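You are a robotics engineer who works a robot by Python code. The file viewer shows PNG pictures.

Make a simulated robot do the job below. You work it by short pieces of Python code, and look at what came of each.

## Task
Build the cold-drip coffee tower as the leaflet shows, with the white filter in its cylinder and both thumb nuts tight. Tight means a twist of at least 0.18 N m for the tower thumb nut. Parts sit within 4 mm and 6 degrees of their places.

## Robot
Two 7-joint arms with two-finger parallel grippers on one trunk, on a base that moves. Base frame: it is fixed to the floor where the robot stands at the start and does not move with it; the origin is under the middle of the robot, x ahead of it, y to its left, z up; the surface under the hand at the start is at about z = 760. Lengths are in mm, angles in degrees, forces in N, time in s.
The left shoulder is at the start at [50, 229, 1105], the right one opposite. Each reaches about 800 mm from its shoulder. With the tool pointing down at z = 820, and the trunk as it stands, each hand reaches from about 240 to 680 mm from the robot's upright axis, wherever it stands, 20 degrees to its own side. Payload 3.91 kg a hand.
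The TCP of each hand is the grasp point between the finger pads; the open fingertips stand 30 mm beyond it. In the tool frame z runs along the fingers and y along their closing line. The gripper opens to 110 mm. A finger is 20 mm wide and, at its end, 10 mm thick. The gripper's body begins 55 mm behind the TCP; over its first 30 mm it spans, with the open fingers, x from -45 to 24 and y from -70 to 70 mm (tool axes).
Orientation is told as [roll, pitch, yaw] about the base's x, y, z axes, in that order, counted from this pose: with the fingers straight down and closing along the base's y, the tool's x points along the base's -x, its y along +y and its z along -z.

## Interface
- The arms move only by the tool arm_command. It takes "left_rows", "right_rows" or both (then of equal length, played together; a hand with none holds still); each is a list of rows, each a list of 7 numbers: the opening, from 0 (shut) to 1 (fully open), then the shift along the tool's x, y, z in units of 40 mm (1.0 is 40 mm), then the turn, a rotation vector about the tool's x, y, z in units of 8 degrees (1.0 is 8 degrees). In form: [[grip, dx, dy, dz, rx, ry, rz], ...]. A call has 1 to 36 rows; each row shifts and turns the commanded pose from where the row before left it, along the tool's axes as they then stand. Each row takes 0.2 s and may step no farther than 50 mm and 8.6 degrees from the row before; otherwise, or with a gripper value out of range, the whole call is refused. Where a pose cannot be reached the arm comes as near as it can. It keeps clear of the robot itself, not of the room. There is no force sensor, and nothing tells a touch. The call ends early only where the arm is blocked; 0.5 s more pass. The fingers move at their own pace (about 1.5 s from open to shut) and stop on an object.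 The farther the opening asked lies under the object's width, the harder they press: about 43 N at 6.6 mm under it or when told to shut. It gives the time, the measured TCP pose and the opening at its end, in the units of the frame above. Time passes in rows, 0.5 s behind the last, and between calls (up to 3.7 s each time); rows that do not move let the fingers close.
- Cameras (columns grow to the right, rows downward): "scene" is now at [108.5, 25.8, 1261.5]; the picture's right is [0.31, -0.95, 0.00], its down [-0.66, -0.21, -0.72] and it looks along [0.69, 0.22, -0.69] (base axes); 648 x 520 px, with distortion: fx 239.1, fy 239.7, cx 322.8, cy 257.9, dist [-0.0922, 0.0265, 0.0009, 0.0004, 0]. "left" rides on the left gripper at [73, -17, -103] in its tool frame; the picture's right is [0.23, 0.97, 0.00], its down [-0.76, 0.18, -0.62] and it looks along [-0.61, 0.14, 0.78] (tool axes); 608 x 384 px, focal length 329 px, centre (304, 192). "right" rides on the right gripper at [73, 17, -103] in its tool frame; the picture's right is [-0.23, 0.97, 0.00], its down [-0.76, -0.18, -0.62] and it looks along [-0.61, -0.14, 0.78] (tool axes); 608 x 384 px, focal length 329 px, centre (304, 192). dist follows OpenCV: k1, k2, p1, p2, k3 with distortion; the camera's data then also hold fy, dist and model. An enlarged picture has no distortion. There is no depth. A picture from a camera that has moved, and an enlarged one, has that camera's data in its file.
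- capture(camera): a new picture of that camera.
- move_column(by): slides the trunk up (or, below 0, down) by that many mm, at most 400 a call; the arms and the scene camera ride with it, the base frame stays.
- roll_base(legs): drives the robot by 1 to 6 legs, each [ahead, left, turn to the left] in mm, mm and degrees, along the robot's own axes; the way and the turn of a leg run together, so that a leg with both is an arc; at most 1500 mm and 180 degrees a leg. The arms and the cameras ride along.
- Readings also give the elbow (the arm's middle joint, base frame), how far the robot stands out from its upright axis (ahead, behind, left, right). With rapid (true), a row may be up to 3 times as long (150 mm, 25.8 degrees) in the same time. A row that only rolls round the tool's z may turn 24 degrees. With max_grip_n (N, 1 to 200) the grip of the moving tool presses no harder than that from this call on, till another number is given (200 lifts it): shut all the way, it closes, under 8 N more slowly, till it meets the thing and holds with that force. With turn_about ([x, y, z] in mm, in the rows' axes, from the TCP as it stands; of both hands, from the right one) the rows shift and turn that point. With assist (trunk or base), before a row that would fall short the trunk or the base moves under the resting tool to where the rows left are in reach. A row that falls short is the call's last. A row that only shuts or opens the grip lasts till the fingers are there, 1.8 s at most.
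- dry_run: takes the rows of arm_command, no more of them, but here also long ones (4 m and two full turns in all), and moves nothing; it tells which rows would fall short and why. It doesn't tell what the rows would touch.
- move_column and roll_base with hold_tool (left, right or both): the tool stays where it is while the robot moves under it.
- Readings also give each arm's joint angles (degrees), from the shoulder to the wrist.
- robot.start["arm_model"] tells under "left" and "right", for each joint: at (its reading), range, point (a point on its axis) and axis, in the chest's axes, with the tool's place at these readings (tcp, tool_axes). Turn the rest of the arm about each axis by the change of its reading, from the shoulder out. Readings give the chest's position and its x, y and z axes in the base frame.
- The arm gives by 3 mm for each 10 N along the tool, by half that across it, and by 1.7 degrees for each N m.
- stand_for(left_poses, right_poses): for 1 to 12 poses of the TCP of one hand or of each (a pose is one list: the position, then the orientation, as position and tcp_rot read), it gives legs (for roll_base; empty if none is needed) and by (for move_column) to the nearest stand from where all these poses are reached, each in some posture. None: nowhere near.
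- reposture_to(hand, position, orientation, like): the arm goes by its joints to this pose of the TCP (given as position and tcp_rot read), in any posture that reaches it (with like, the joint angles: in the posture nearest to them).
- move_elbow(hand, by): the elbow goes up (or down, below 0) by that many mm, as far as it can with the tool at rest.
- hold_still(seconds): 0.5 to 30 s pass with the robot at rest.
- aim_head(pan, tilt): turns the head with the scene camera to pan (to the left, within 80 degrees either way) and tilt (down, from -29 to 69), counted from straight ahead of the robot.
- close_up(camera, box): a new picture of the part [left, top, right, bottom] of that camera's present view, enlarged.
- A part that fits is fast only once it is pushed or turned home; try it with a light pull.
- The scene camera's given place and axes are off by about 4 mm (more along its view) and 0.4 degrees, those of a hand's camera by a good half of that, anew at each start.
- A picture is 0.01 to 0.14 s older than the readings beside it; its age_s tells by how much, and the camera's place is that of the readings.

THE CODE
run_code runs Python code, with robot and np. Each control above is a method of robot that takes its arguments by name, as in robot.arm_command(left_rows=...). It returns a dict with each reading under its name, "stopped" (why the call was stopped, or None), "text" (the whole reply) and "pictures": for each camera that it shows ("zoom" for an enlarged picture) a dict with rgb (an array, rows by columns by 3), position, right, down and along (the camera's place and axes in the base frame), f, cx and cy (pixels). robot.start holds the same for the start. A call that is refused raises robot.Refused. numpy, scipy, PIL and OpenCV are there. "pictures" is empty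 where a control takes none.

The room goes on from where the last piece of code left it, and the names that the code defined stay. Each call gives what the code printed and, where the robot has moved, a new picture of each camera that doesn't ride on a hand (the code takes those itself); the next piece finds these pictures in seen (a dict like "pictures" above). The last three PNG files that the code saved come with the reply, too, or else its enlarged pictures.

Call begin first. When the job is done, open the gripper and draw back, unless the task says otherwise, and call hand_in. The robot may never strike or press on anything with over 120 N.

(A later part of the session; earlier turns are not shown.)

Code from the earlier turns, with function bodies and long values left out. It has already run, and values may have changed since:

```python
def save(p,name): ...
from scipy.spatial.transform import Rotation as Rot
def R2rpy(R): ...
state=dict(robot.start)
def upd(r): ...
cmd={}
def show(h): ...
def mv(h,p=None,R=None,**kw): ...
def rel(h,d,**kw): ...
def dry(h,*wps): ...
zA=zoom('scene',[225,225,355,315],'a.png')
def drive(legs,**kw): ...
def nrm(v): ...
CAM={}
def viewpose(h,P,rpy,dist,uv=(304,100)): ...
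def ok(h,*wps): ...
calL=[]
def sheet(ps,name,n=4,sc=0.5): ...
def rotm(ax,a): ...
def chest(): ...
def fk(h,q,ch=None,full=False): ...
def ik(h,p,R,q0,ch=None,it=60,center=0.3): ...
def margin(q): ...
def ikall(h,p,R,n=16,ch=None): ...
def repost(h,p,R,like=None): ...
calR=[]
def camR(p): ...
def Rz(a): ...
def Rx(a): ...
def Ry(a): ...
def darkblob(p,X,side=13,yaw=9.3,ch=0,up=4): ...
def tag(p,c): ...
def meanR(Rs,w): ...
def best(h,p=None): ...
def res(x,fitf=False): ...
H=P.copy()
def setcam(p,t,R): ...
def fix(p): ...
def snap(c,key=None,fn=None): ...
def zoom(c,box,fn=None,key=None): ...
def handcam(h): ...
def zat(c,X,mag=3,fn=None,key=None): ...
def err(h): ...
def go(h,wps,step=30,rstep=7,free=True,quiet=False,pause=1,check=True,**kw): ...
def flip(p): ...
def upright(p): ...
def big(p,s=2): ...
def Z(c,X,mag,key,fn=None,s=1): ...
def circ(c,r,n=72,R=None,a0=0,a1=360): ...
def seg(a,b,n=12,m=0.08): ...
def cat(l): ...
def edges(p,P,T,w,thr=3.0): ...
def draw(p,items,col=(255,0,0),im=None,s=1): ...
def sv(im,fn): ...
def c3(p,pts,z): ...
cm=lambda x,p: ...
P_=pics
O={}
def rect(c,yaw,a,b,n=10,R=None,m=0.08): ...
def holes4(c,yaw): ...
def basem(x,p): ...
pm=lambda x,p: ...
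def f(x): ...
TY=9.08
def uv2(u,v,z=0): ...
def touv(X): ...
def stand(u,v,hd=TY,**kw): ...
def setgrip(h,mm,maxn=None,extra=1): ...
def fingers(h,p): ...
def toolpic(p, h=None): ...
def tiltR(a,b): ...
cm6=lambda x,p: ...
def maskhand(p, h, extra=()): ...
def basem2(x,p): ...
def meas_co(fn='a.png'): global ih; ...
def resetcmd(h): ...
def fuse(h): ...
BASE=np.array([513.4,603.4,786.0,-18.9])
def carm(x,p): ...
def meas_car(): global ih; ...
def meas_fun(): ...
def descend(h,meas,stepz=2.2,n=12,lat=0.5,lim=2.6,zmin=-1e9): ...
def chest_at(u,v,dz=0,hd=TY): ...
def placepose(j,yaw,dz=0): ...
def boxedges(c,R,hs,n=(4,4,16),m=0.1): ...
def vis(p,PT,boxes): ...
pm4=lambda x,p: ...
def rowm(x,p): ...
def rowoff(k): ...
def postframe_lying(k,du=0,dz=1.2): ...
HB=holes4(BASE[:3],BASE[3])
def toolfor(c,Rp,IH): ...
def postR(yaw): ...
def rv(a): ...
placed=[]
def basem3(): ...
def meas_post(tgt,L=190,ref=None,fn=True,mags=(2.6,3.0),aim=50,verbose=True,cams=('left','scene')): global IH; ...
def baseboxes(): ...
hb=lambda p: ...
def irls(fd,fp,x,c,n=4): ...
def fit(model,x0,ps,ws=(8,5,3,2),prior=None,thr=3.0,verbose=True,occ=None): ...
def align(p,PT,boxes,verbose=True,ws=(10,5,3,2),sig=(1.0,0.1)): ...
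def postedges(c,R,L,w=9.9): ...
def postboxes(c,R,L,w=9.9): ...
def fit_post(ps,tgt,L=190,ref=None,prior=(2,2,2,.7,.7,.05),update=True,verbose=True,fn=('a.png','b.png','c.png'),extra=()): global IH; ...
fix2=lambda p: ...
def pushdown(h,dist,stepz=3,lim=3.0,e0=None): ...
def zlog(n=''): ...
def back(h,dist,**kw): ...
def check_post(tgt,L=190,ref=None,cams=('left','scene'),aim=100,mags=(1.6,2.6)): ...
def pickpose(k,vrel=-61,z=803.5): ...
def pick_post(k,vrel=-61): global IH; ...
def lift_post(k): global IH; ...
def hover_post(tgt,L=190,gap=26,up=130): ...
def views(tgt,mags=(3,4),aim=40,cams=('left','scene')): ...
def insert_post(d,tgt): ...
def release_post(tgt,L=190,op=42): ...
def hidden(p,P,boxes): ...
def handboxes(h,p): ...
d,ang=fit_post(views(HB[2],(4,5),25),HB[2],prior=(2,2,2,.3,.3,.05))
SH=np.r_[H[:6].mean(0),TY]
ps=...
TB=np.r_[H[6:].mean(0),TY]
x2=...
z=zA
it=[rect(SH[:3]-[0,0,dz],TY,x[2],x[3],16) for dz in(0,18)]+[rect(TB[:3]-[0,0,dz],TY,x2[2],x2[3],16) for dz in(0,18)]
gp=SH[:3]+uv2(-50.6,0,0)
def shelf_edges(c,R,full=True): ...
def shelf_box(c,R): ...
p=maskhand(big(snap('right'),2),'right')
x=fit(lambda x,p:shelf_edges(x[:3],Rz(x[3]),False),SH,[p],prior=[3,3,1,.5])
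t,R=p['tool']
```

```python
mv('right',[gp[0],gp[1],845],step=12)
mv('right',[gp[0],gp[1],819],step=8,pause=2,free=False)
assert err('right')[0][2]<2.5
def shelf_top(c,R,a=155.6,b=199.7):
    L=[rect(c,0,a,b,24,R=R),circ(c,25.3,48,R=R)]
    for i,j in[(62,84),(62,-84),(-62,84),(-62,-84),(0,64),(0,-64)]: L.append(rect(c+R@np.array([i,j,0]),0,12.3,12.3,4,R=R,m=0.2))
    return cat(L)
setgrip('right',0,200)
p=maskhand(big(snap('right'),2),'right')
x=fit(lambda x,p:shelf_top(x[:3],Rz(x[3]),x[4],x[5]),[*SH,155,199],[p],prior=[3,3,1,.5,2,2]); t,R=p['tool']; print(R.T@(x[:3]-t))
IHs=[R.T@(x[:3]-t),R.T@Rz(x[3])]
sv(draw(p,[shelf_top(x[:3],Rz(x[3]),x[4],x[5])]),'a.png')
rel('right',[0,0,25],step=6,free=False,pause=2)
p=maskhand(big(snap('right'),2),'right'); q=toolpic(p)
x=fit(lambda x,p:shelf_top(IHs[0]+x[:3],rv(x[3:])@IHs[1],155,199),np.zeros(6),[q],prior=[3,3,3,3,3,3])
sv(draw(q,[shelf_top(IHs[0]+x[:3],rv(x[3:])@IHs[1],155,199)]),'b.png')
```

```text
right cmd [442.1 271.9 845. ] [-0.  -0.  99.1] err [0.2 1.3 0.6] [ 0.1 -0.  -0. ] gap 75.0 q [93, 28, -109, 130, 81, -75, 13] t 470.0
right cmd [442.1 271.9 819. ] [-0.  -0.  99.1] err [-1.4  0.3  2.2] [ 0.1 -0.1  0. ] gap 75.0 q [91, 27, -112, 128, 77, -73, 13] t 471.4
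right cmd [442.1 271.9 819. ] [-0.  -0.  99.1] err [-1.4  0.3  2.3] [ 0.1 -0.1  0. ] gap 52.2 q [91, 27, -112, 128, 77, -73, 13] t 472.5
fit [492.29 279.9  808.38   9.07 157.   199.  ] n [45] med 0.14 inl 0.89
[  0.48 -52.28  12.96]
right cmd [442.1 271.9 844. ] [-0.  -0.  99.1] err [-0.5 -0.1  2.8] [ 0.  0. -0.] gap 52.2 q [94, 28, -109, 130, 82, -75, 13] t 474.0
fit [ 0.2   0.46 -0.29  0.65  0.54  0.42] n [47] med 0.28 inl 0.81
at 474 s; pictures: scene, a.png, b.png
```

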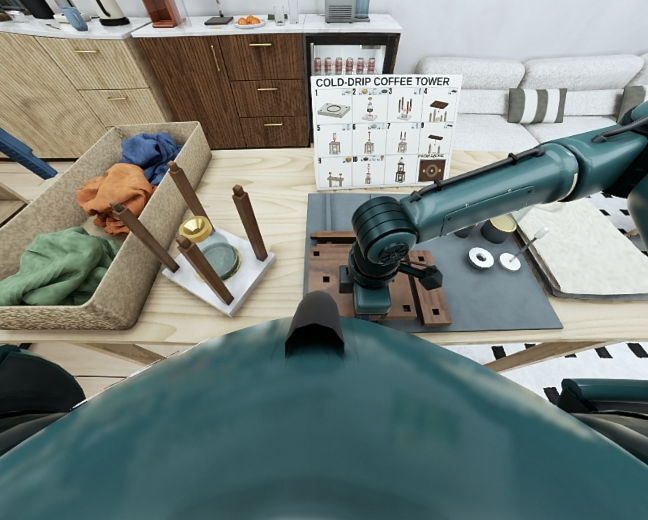

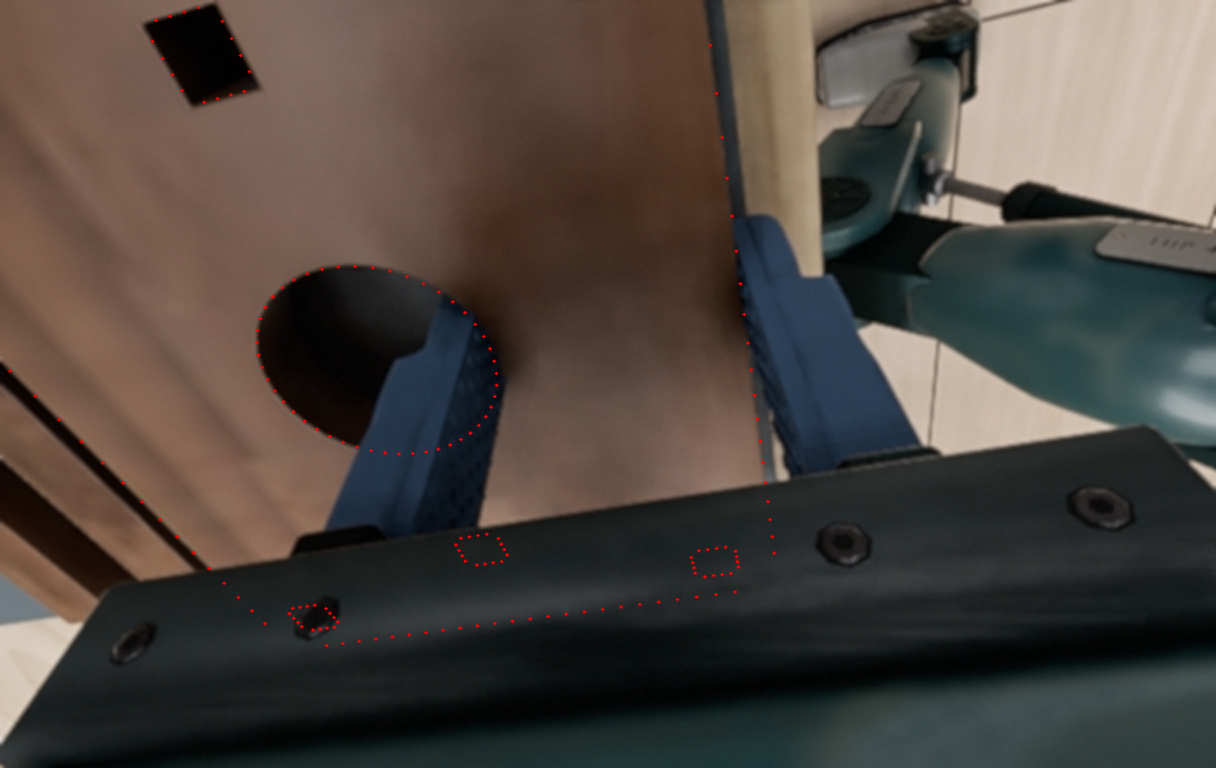

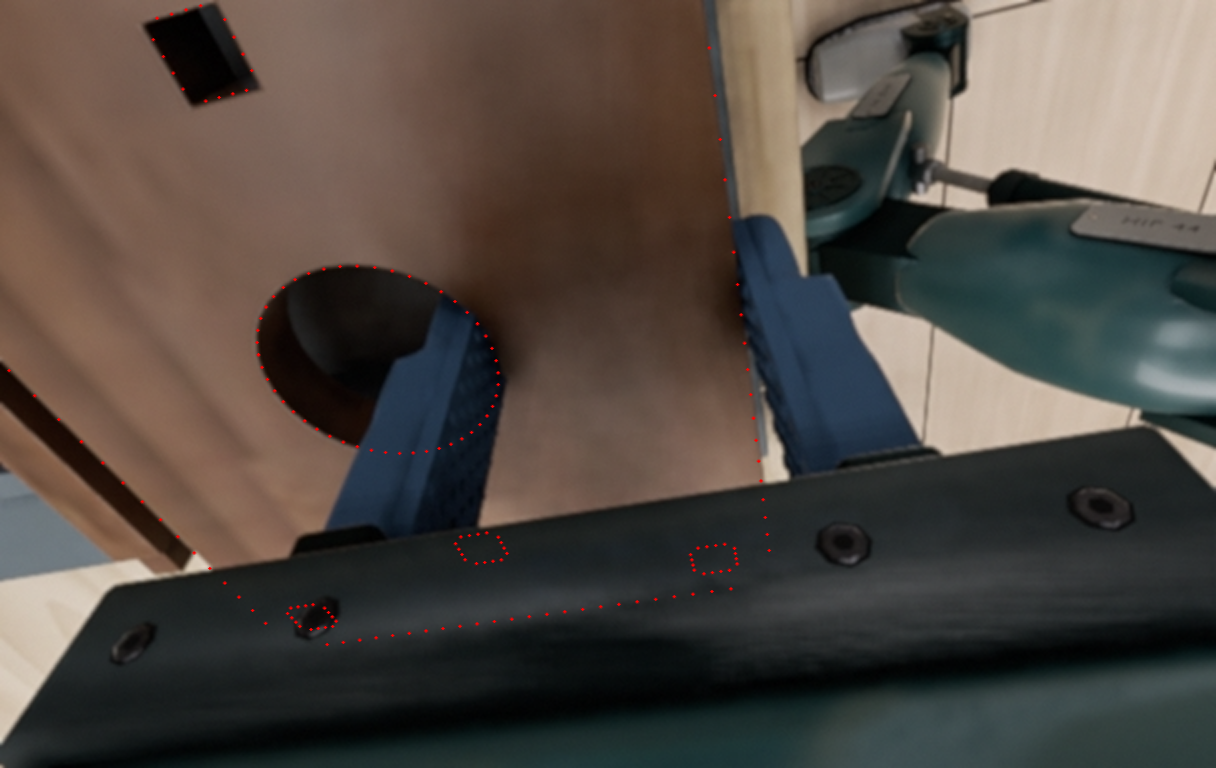

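```python
fuse('right'); fuse('right')
mv('right',[500,250,1060],step=20)
mv('left',[430,720,1130],[0,-10,-60])
def column(by,**kw):
    r=upd(robot.move_column(by=by,**kw)); upd(robot.hold_still(seconds=0.6))
    for h in('left','right'): resetcmd(h)
    print(state['chest position'],state['trunk travel left (down, up)']); return r
column(70)
stand(180,410)
mv('right',[500,300,1100])
TOP=BASE[:3]+[0,0,190]
p,R=viewpose('left',TOP,[0,-12,-100],400); print(p); mv('left',p,R,pause=2)
w1=Z('left',TOP-[0,0,30],1.5,'w1',None,2); w2=Z('scene',TOP-[0,0,40],2.2,'w2',None,2)
save(w1,'a.png'); save(w2,'b.png')
```

```text
right cmd [ 500.  250. 1060.] [-0.  -0.  99.1] err [-1.7  0.6  0.3] [0. 0. 0.] gap 52.2 q [114, 36, -88, 118, 115, -95, -7] t 476.9
left cmd [ 430.  720. 1130.] [  0. -10. -60.] err [ 1.   1.5 -0.7] [0.3 0.  0. ] gap 109.8 q [130, 78, -94, 106, 116, -112, -33] t 478.1
[145.2, 296.3, 1175.0] [-395.0, 108.0]
[113.3, 431.0, 9.0] [112.8, 431.0, 1175.1] [419.0, 295.0, 589.0, 452.0] None
stand uv [ 179.4  407.8 1175.1]
right cmd [ 500.  300. 1100.] [-0.1 -0.1 99. ] err [ 0.5  1.  -0.4] [-0.1  0.1  0. ] gap 52.2 q [111, 52, -91, 121, 109, -96, -20] t 484.5
[ 516.18  738.88 1222.56]
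left cmd [ 516.2  738.9 1222.6] [   0.  -12. -100.] err [ 0.7 -0.2 -1. ] [ 0.1  0.2 -0.1] gap 109.8 q [121, 48, -93, 86, 122, -107, -64] t 486.2
at 486 s; pictures: scene, a.png, b.png
```

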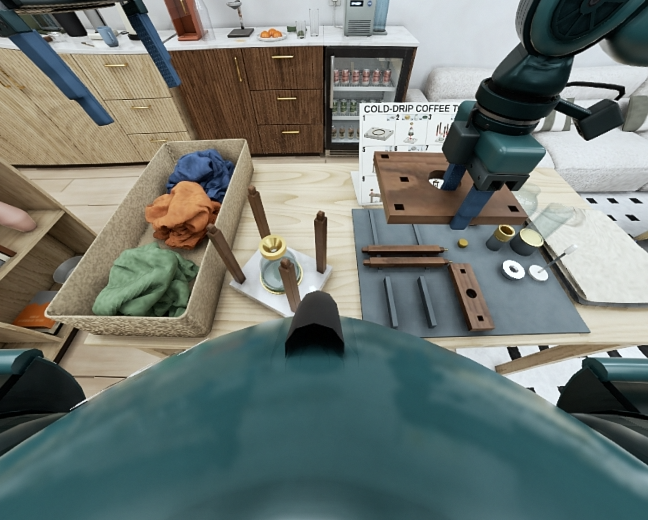

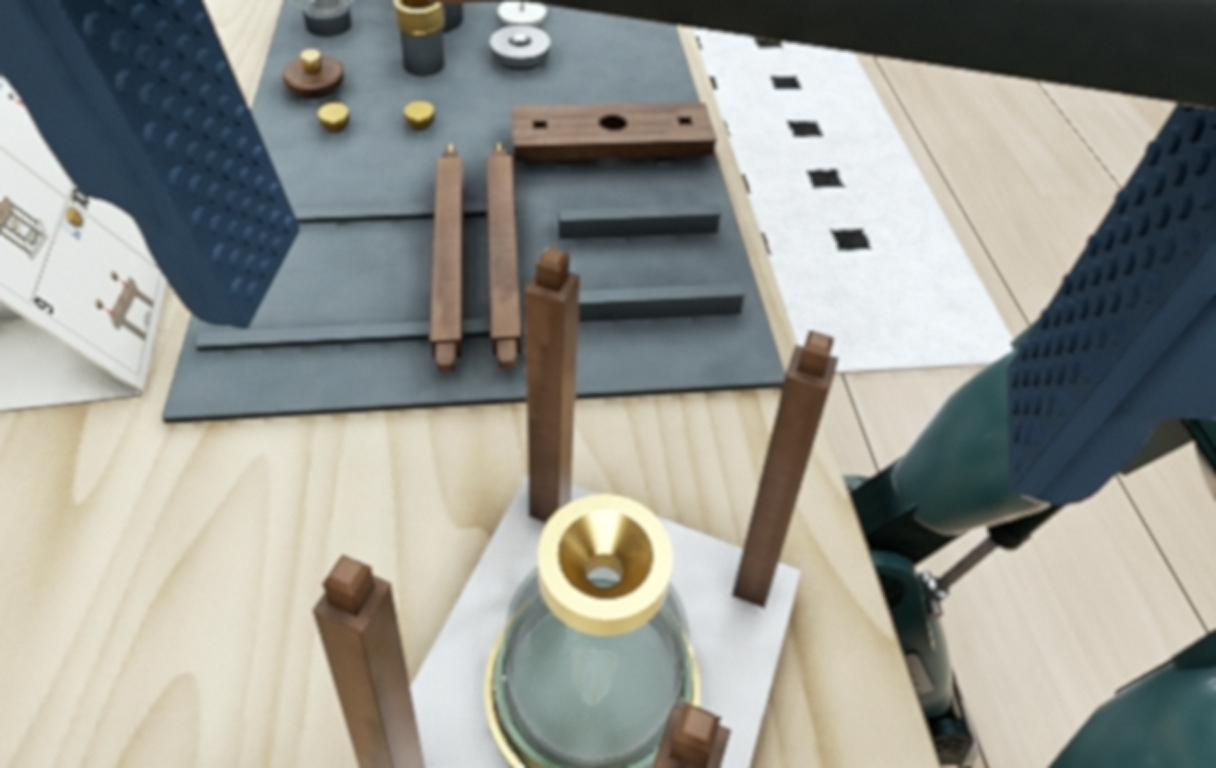

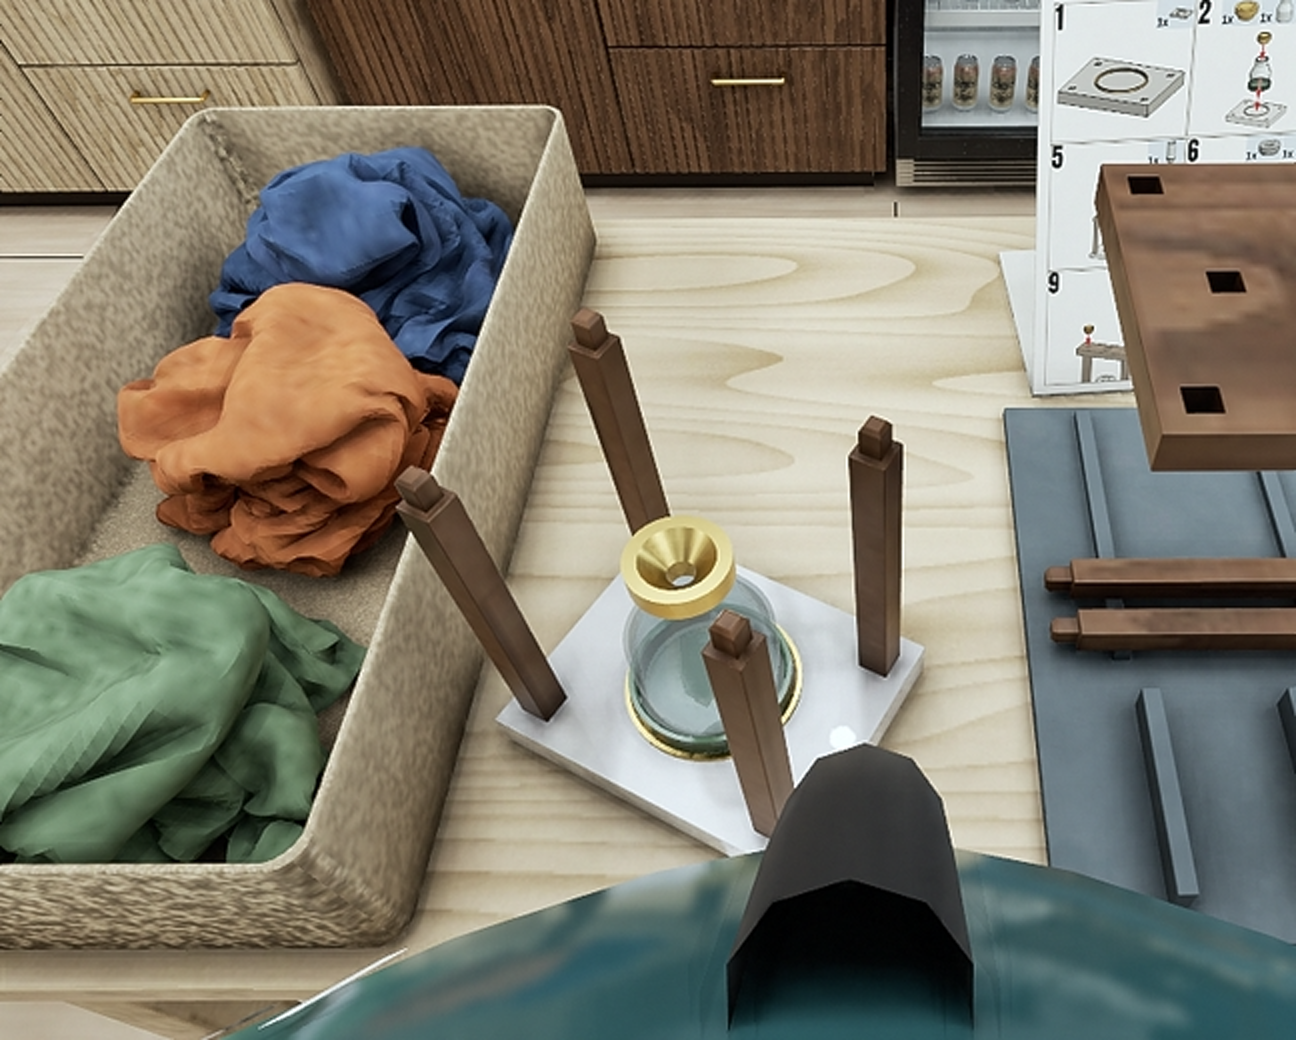

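```python
PYAW=BASE[3]+90
def frame_edges(lean=np.zeros(8)):
    L=[basem3()]
    for j,hh in enumerate(HB):
        R=rv([lean[2*j],lean[2*j+1],0])@Rz(BASE[3]); L.append(postedges(hh+R[:,2]*95,R,190,9.8))
    return cat(L)
def frame_boxes(lean=np.zeros(8)):
    B=[(BASE[:3]+[0,0,35],Rz(BASE[3]+a),(45,19,35)) for a in(0,45,90,135)]+[(BASE[:3]+[0,0,90],Rz(BASE[3]+a),(32,13,39)) for a in(0,45,90,135)]+[(BASE[:3]-[0,0,12],Rz(BASE[3]),(84.7,104.7,11.95))]
    for j,hh in enumerate(HB):
        R=rv([lean[2*j],lean[2*j+1],0])@Rz(BASE[3]); B+=postboxes(hh+R[:,2]*95,R,190,9.8)
    return B
for p in(w1,w2): align(p,frame_edges(),frame_boxes()+hb(p))
lean=fit(lambda x,p:frame_edges(x),np.zeros(8),[w1,w2],ws=(5,3,2),prior=[1]*8,occ=lambda x,p:frame_boxes(x)+hb(p))
print('top offsets',np.radians(lean.reshape(4,2)[:,::-1]*[1,-1])*200)
sv(draw(w2,[vis(w2,frame_edges(lean),frame_boxes(lean))]),'b.png')
p,R=viewpose('left',TOP+[0,0,10],[0,-58,-85],400); print(p)
go('left',[([480,850,1150],[0,-35,-90]),(p,R)],pause=1)
IHs=[np.array([0.3,-52.0,12.9]),IHs[1]]
def shelf_goal(dz): return toolfor(TOP+[0,0,18+dz],Rz(BASE[3]),IHs)
t,R=shelf_goal(30); print(t,R2rpy(R))
go('right',[([490,450,1110],[0,0,85]),(t+[0,0,60],R)],step=20,rstep=4)
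go('right',[(t,R)],step=10,pause=3)
w1=Z('left',TOP+[0,0,0],1.6,'w1',None,2); w2=Z('scene',TOP-[0,0,30],2.3,'w2',None,1.5); save(w1,'a.png'); save(w2,'c.png')
```

```text
align left [-0.65  1.08  1.36 -0.06 -0.    0.  ] n 309 med 0.51 inl 0.69
align scene [-0.83 -0.04  0.3  -0.01 -0.13  0.06] n 474 med 0.55 inl 0.77
fit [ 0.11  0.04 -0.08  0.07 -0.06 -0.    0.    0.02] n [310, 477] med 0.51 inl 0.78
top offsets [[ 0.13 -0.38]
 [ 0.26  0.27]
 [-0.01  0.2 ]
 [ 0.05 -0.01]]
[ 469.13  870.93 1060.95]
left cmd [ 469.1  870.9 1061. ] [ -0. -58. -85.] err [ 0.7 -0.1  1.2] [ 0.1 -0.3  0.1] gap 109.8 q [93, 79, -96, 81, 149, -90, -94] t 489.1
[ 464.26  620.5  1036.78] [-0.13 -0.09 71.12]
right cmd [ 464.3  620.5 1096.8] [-0.1 -0.1 71.1] err [ 1.7 -0.7 -0.8] [ 0.3 -0.2  0.3] gap 52.2 q [112, -8, -94, 79, 112, -88, 23] t 493.8
right cmd [ 464.3  620.5 1036.8] [-0.1 -0.1 71.1] err [-1.3 -0.9 -0.7] [-0.2 -0.  -0.3] gap 52.2 q [107, -8, -98, 82, 108, -82, 26] t 495.7
at 496 s; pictures: scene, b.png, a.png, c.png
```

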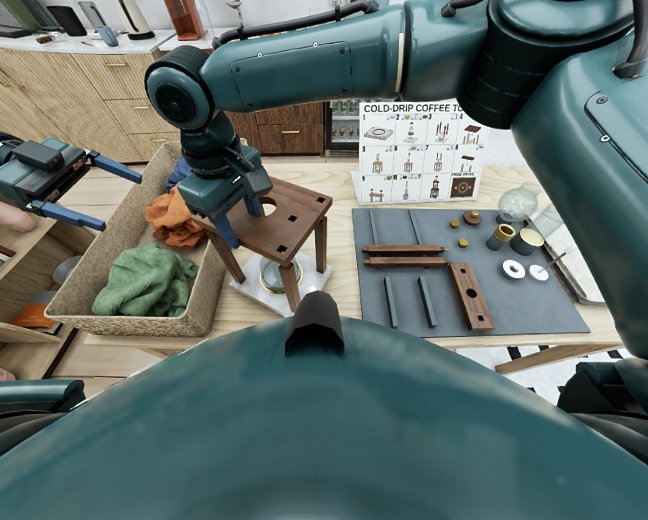

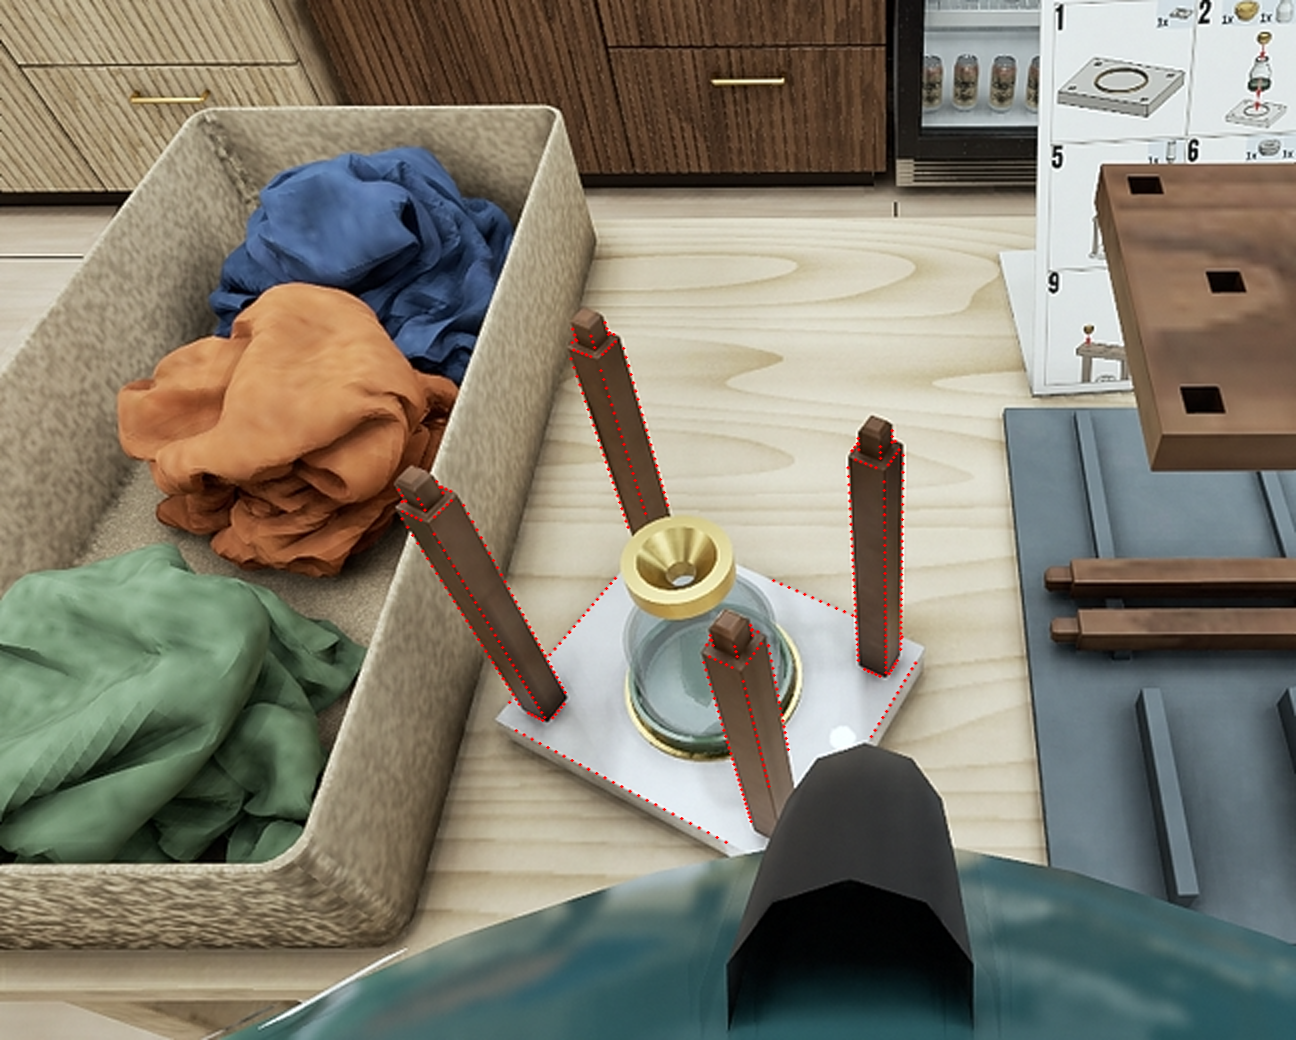

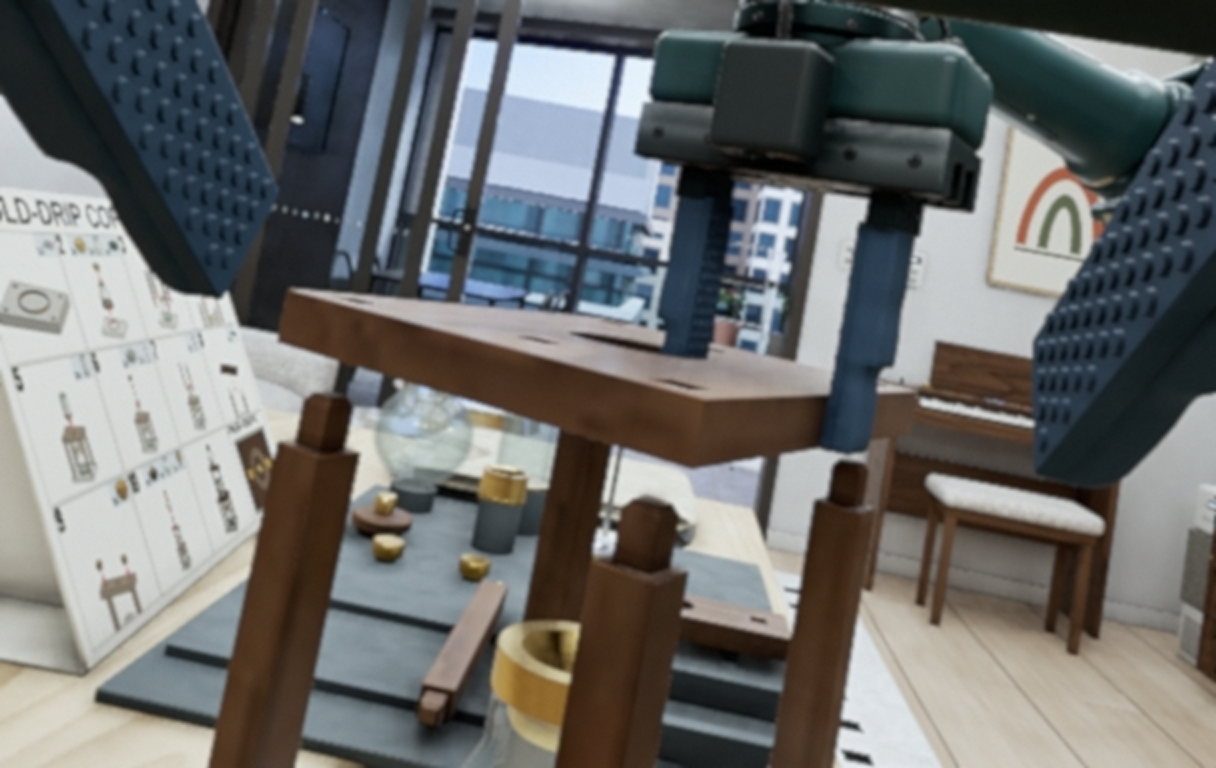

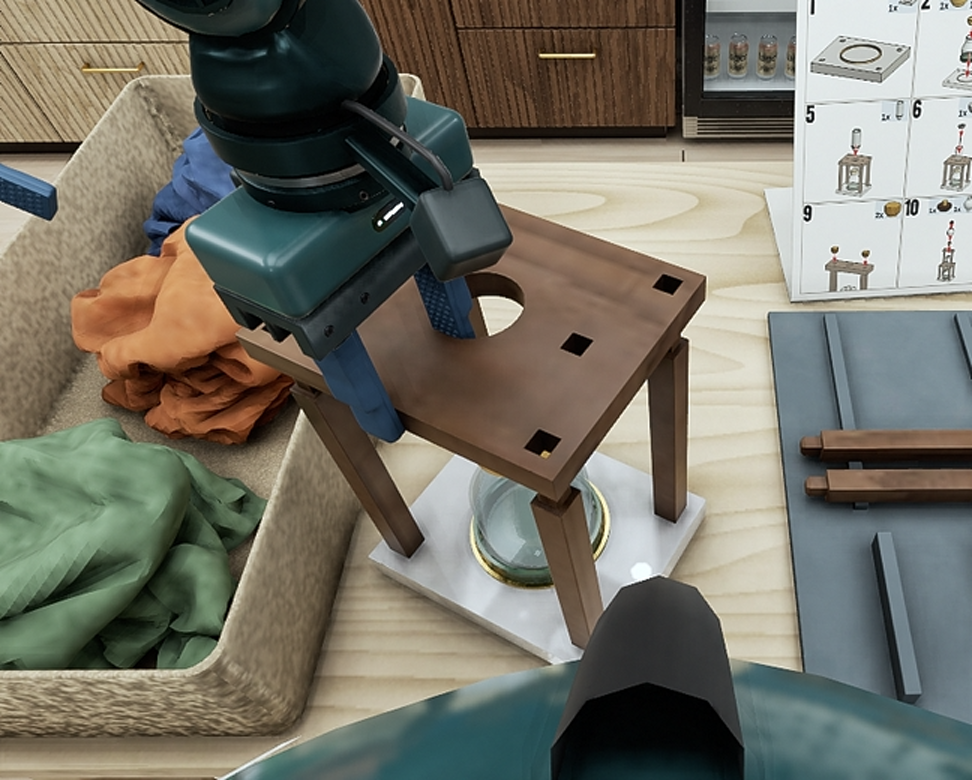

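```python
def shelf_all(c,R,a=156,b=198,t=18):
    L=[boxedges(c-R[:,2]*t/2,R,(a/2,b/2,t/2),(20,24,4),0.04),circ(c,25.3,40,R=R)]
    for i,j in[(62,84),(62,-84),(-62,84),(-62,-84),(0,64),(0,-64)]: L.append(rect(c+R@np.array([i,j,0]),0,12.3,12.3,4,R=R,m=0.2))
    return cat(L)
def shelf_box(c,R,a=156,b=198,t=18): return [(c-R[:,2]*t/2,R,(a/2-.05,b/2-.05,t/2-.02))]
SD=np.array([156,198,18.])
def fit_shelf(ps,free=False,fn=('a.png','b.png')):
    global IHs,SD
    t,R=best('right'); c0=t+R@IHs[0]; R0s=R@IHs[1]
    for p in ps: align(p,frame_edges(),frame_boxes()+hb(p)+shelf_box(c0,R0s,160,202,20))
    PR=lambda x:(c0+x[:3],rv(x[3:6])@R0s,*x[6:9])
    x=fit(lambda x,p:shelf_all(*PR(x)),np.r_[np.zeros(6),SD],ps,ws=(10,6,3,2),prior=[2,2,2,1,1,1]+([2,2,1] if free else [.01]*3),occ=lambda x,p:shelf_box(*PR(x))+hb(p)+frame_boxes())
    c,Rs=PR(x)[:2]; SD=x[6:9]; IHs=[R.T@(c-t),R.T@Rs]
    d=c-Rs[:,2]*SD[2]-TOP; ang=np.degrees(Rot.from_matrix(Rs@Rz(BASE[3]).T).as_rotvec()); print('bottom-TOP',d,'ang',ang)
    for p,f in zip(ps,fn):
        B=shelf_box(*PR(x))+hb(p)+frame_boxes()
        sv(draw(p,[vis(p,shelf_all(*PR(x)),B)],(0,255,0),draw(p,[vis(p,frame_edges(),B)])),f)
    return d,ang
d,ang=fit_shelf([w1,w2],True)
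```

```text
align left [-0.41  0.69  0.49 -0.03 -0.01  0.11] n 129 med 0.58 inl 0.72
align scene [-0.41  0.36 -0.69  0.03 -0.1  -0.04] n 322 med 0.36 inl 0.96
fit [ -0.24   0.16   1.41  -0.14  -0.08  -0.04 155.21 199.57  17.17] n [165, 157] med 0.37 inl 0.84
bottom-TOP [-1.57 -1.18 31.6 ] ang [-0.35 -0.1  -0.35]
at 496 s; pictures: a.png, b.png
```

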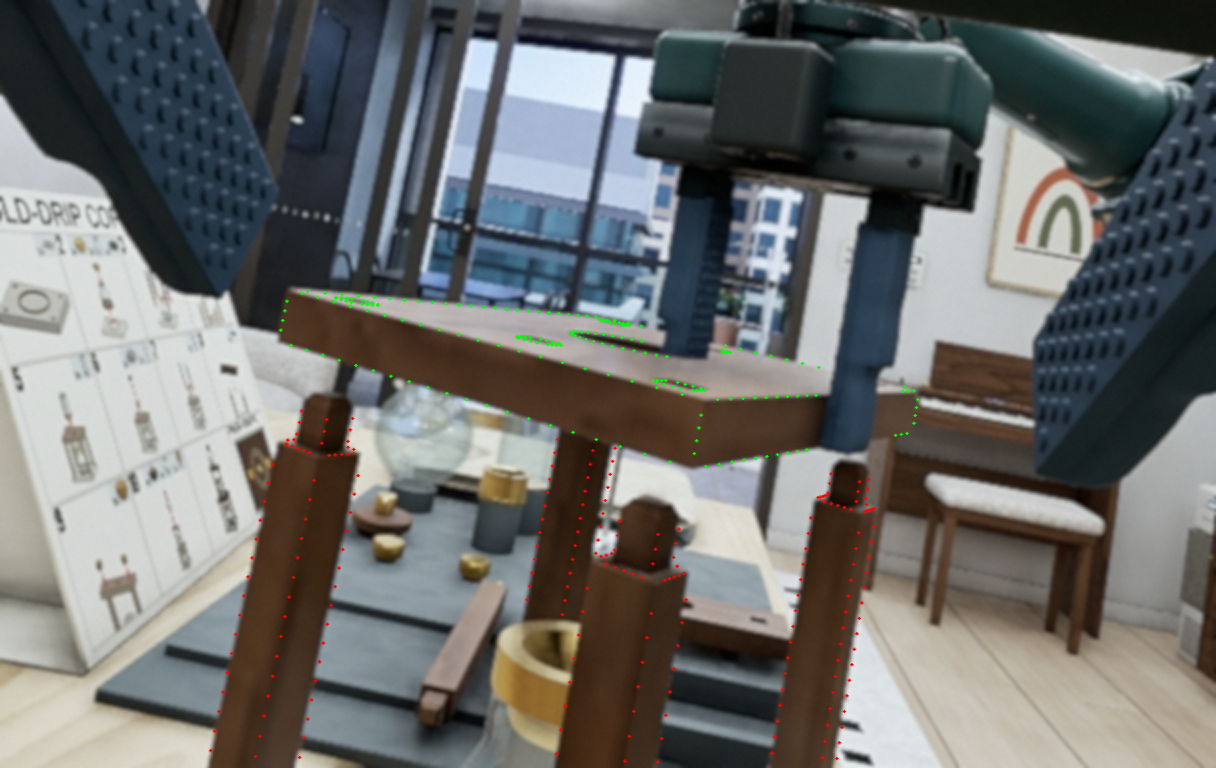

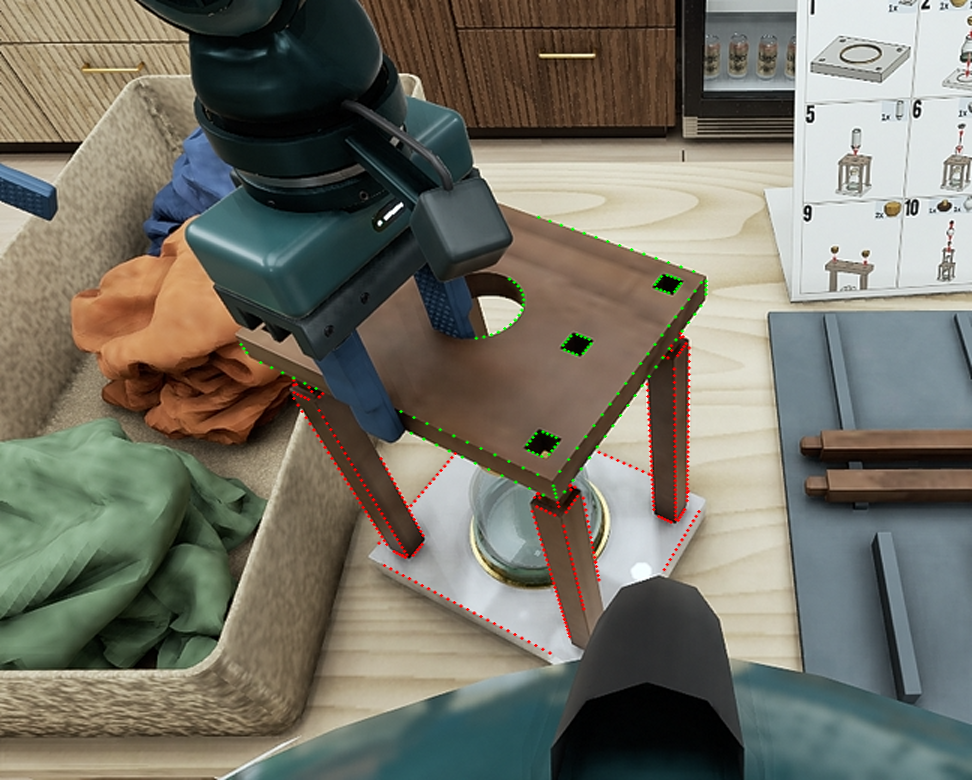

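```python
def correct(h,pivot,dt,dang,**kw):
    p,R=cmd[h]; Q=rv(dang); return mv(h,pivot+Q@(p-pivot)+dt,Q@R,**kw)
correct('right',TOP+d,np.array([-d[0],-d[1],20-d[2]]),-ang,step=4,pause=3,free=False)
sv2=lambda: [Z('left',TOP+[0,0,0],1.6,'w1',None,2),Z('scene',TOP-[0,0,30],2.5,'w2',None,1.5)]
d,ang=fit_shelf(sv2())
```

```text
right cmd [ 465.2  620.8 1025.1] [ 0.1 -0.3 71.4] err [-0.7 -0.5  0.5] [-0.2  0.  -0.1] gap 52.2 q [106, -8, -99, 82, 107, -81, 25] t 497.0
align left [-0.33  1.05  0.26 -0.04 -0.01  0.08] n 114 med 0.46 inl 0.81
align scene [-0.41  0.23 -0.65  0.05 -0.11 -0.05] n 315 med 0.38 inl 0.93
fit [ -0.27  -0.28  -0.44  -0.12  -0.11  -0.01 155.21 199.57  17.17] n [161, 155] med 0.39 inl 0.84
bottom-TOP [-0.16 -0.15 20.42] ang [-0.17 -0.08  0.16]
at 497 s; pictures: scene, a.png, b.png
```

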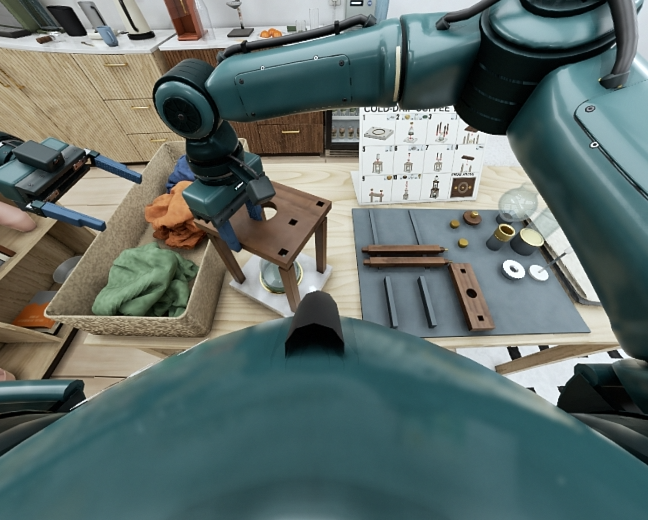

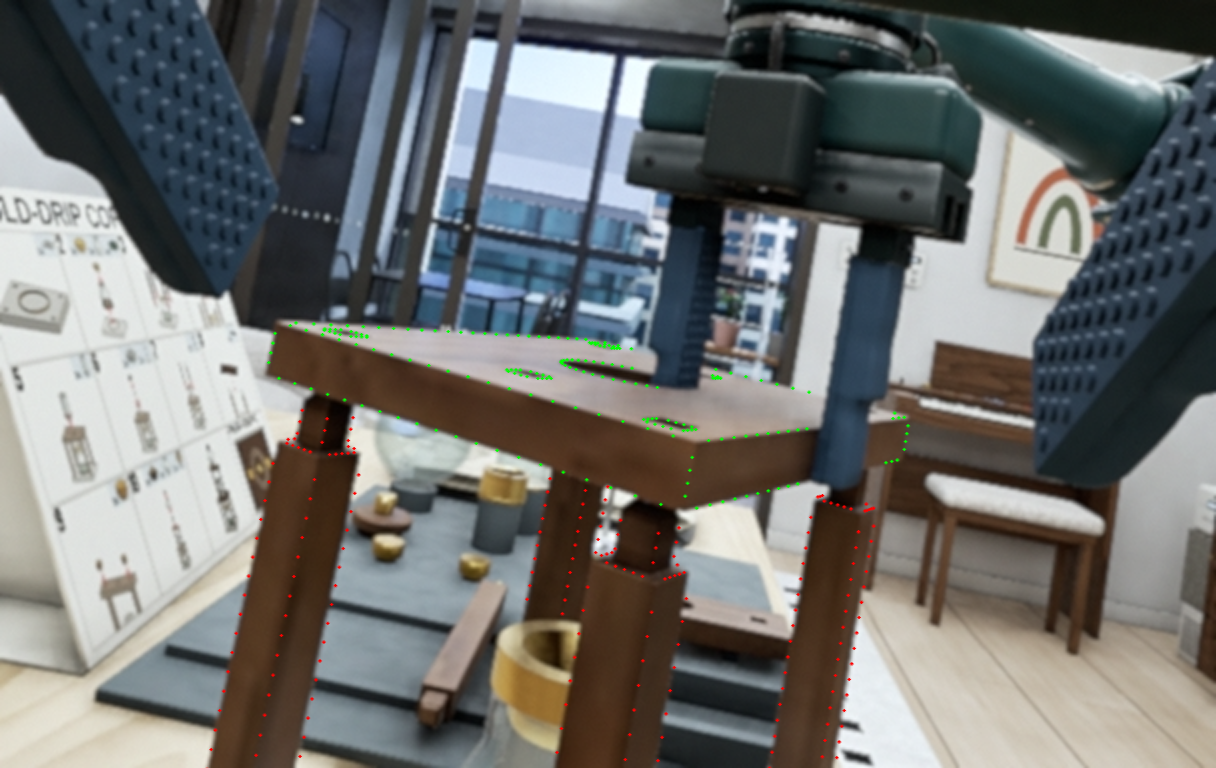

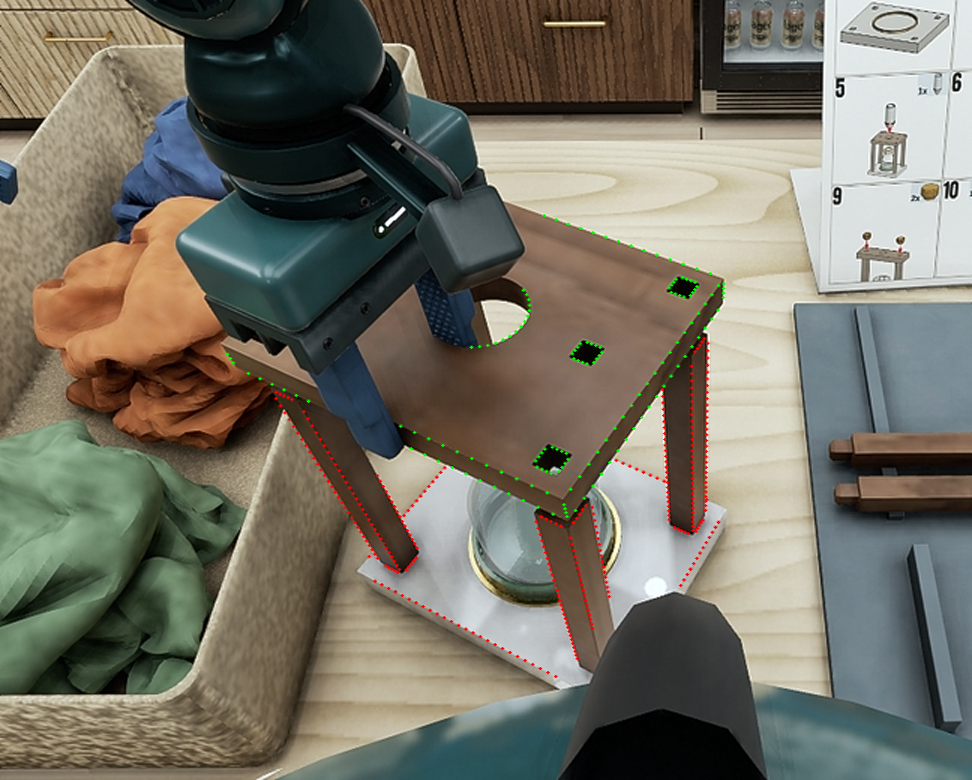

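```python
pushdown('right',25,2.5,3.5,0.3)
d,ang=fit_shelf(sv2())
```

```text
down 2.5 err [ 0.1 -0.3  1.3] [-0.1 -0.  -0.1]
down 5.0 err [ 0.2 -0.2  0.1] [-0.2 -0.  -0.1]
down 7.5 err [-0.4 -1.2  0.2] [-0.2 -0.  -0. ]
down 10.0 err [-0.1 -0.4  1. ] [-0.2 -0.1 -0. ]
down 12.5 err [ 0.2 -0.5  1. ] [-0.2 -0.  -0. ]
down 15.0 err [-0.3  0.3  1.6] [-0.2  0.  -0. ]
down 17.5 err [-0.1 -1.3  1.8] [-0.2 -0.  -0.1]
down 20.0 err [-0.5  0.1  1.6] [-0.2 -0.  -0. ]
down 22.5 err [-0.5  0.4  3. ] [-0.3 -0.1 -0.1]
down 25.0 err [-0.5 -0.5  5.4] [-0.3 -0.  -0.1]
align left [ 0.25  0.8  -0.    0.02 -0.02  0.01] n 68 med 0.34 inl 0.81
align scene [-0.14  0.77  0.05 -0.   -0.05 -0.08] n 268 med 0.34 inl 0.94
fit [  0.52   0.61  -0.17   0.06   0.05   0.16 155.21 199.57  17.17] n [171, 149] med 0.46 inl 0.81
bottom-TOP [0.5  0.34 0.22] ang [-0.19 -0.06  0.26]
at 504 s; pictures: scene, a.png, b.png
```

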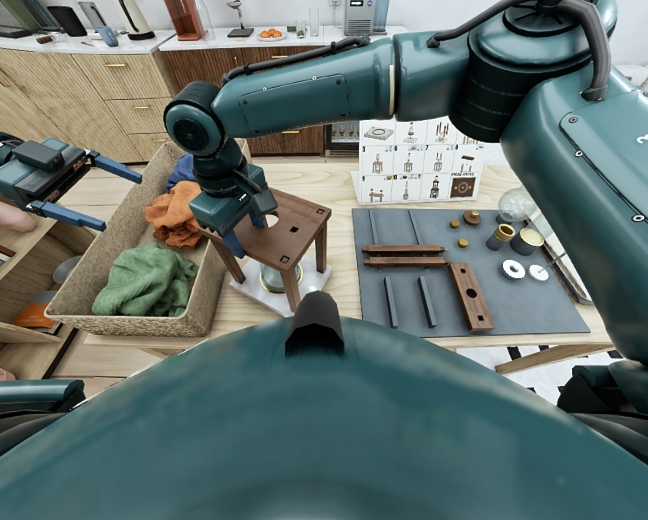

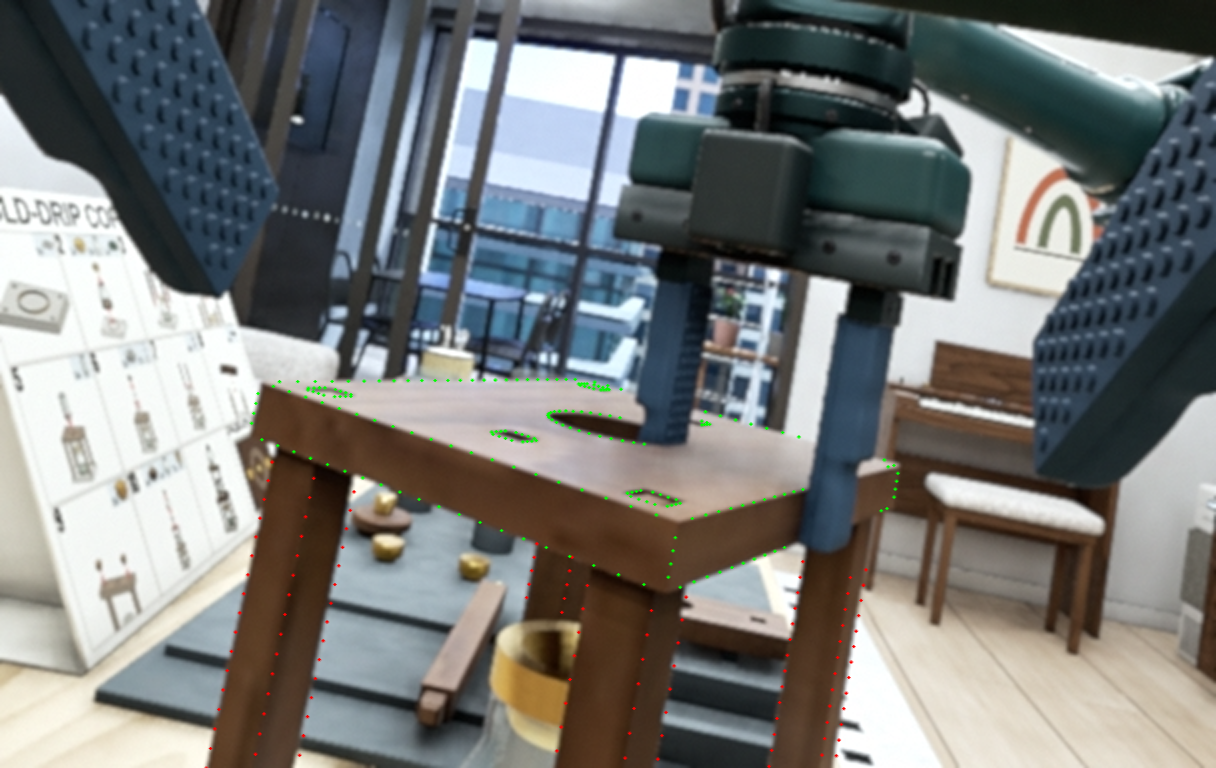

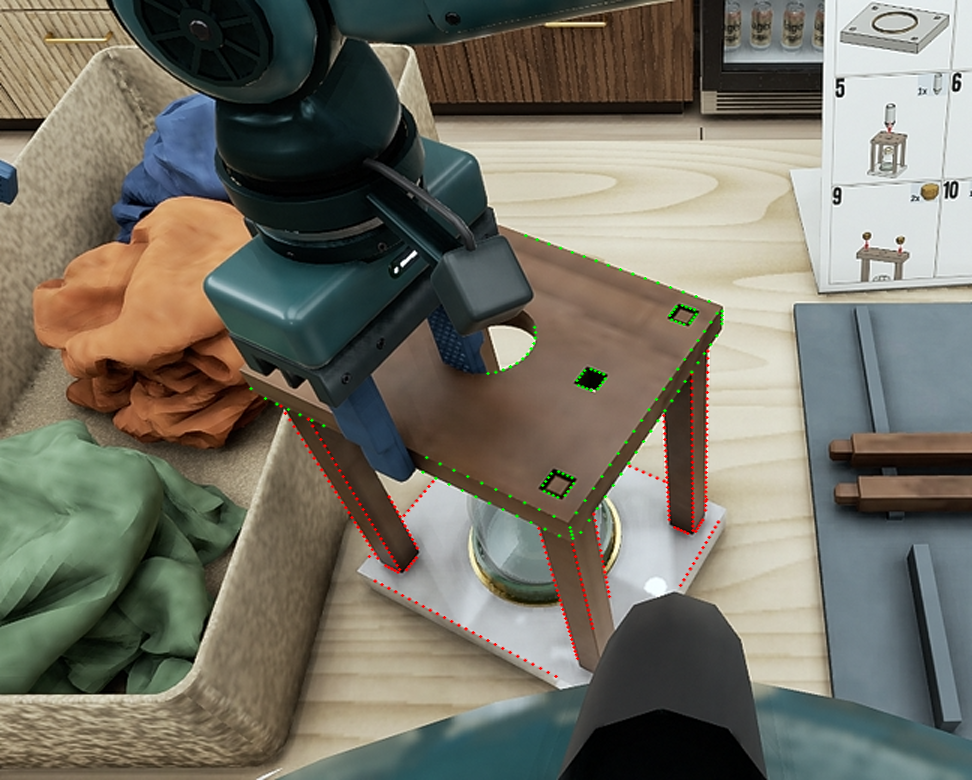

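```python
rel('right',[0,0,3.8],step=2,free=False)
setgrip('right',72)
rel('right',[0,0,45],step=10,free=False); rel('right',[0,0,60],step=20)
go('left',[([480,850,1180],[0,-35,-90]),([500,800,1220],[0,-15,-90])])
go('right',[([520,400,1130],[0,0,50]),([560,200,1130],[0,0,10])])
SHELF=np.r_[TOP+[0,0,17.5],BASE[3]]
stand(225,130)
c=O['collar']
setgrip('right',84,extra=0)
mv('right',[c[0]-20,c[1],1030],[0,0,9],pause=2)
p=big(snap('right','cyl1'),2); save(p,'a.png')
z=Z('scene',[750,-60,870],3.5,'cyl2','b.png',1.5)
```

```text
right cmd [ 465.2  620.8 1003.9] [ 0.1 -0.3 71.4] err [-0.6 -0.5  2. ] [-0.3 -0.1 -0. ] gap 52.2 q [104, -9, -101, 82, 106, -79, 26] t 505.1
right cmd [ 465.2  620.8 1003.9] [ 0.1 -0.3 71.4] err [ 0.1 -0.6  2.5] [-0.1  0.1 -0.1] gap 71.8 q [104, -8, -101, 82, 106, -79, 25] t 506.1
right cmd [ 465.2  620.8 1048.9] [ 0.1 -0.3 71.4] err [-0.4 -0.6  3.7] [-0.1  0.1 -0.1] gap 71.8 q [108, -8, -97, 81, 110, -83, 24] t 507.5
right cmd [ 465.2  620.8 1108.9] [ 0.1 -0.3 71.4] err [-0.8  0.1  2.1] [-0.1  0.2 -0.1] gap 71.8 q [112, -8, -92, 77, 113, -90, 22] t 508.6
left cmd [ 500.  800. 1220.] [  0. -15. -90.] err [-0.3 -0.   0.1] [-0.  -0.1  0.1] gap 109.8 q [121, 57, -92, 86, 121, -108, -62] t 510.9
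right cmd [ 560.  200. 1130.] [ 0.  0. 10.] err [-0.1  1.   0.9] [-0.1 -0.  -0. ] gap 71.8 q [123, 63, -103, 108, 109, -101, 45] t 514.5
[203.4, 164.1, 9.0] [202.4, 162.3, 1175.7] [513.0, 295.0, 540.0, 562.0] None
stand uv [ 225.48  128.32 1175.7 ]
right cmd [ 647.9  -70.9 1131.2] [-0.1  0.   9.9] err [0. 0. 0.] [0. 0. 0.] gap 83.7 q [123, 63, -103, 108, 109, -101, 45] t 518.8
right cmd [ 706.9  -77.4 1030. ] [0. 0. 9.] err [ 0.  -0.4 -0.2] [-0.1  0.2 -0.1] gap 83.7 q [111, 59, -109, 100, 100, -88, 38] t 520.2
at 520 s; pictures: scene, a.png, b.png
```

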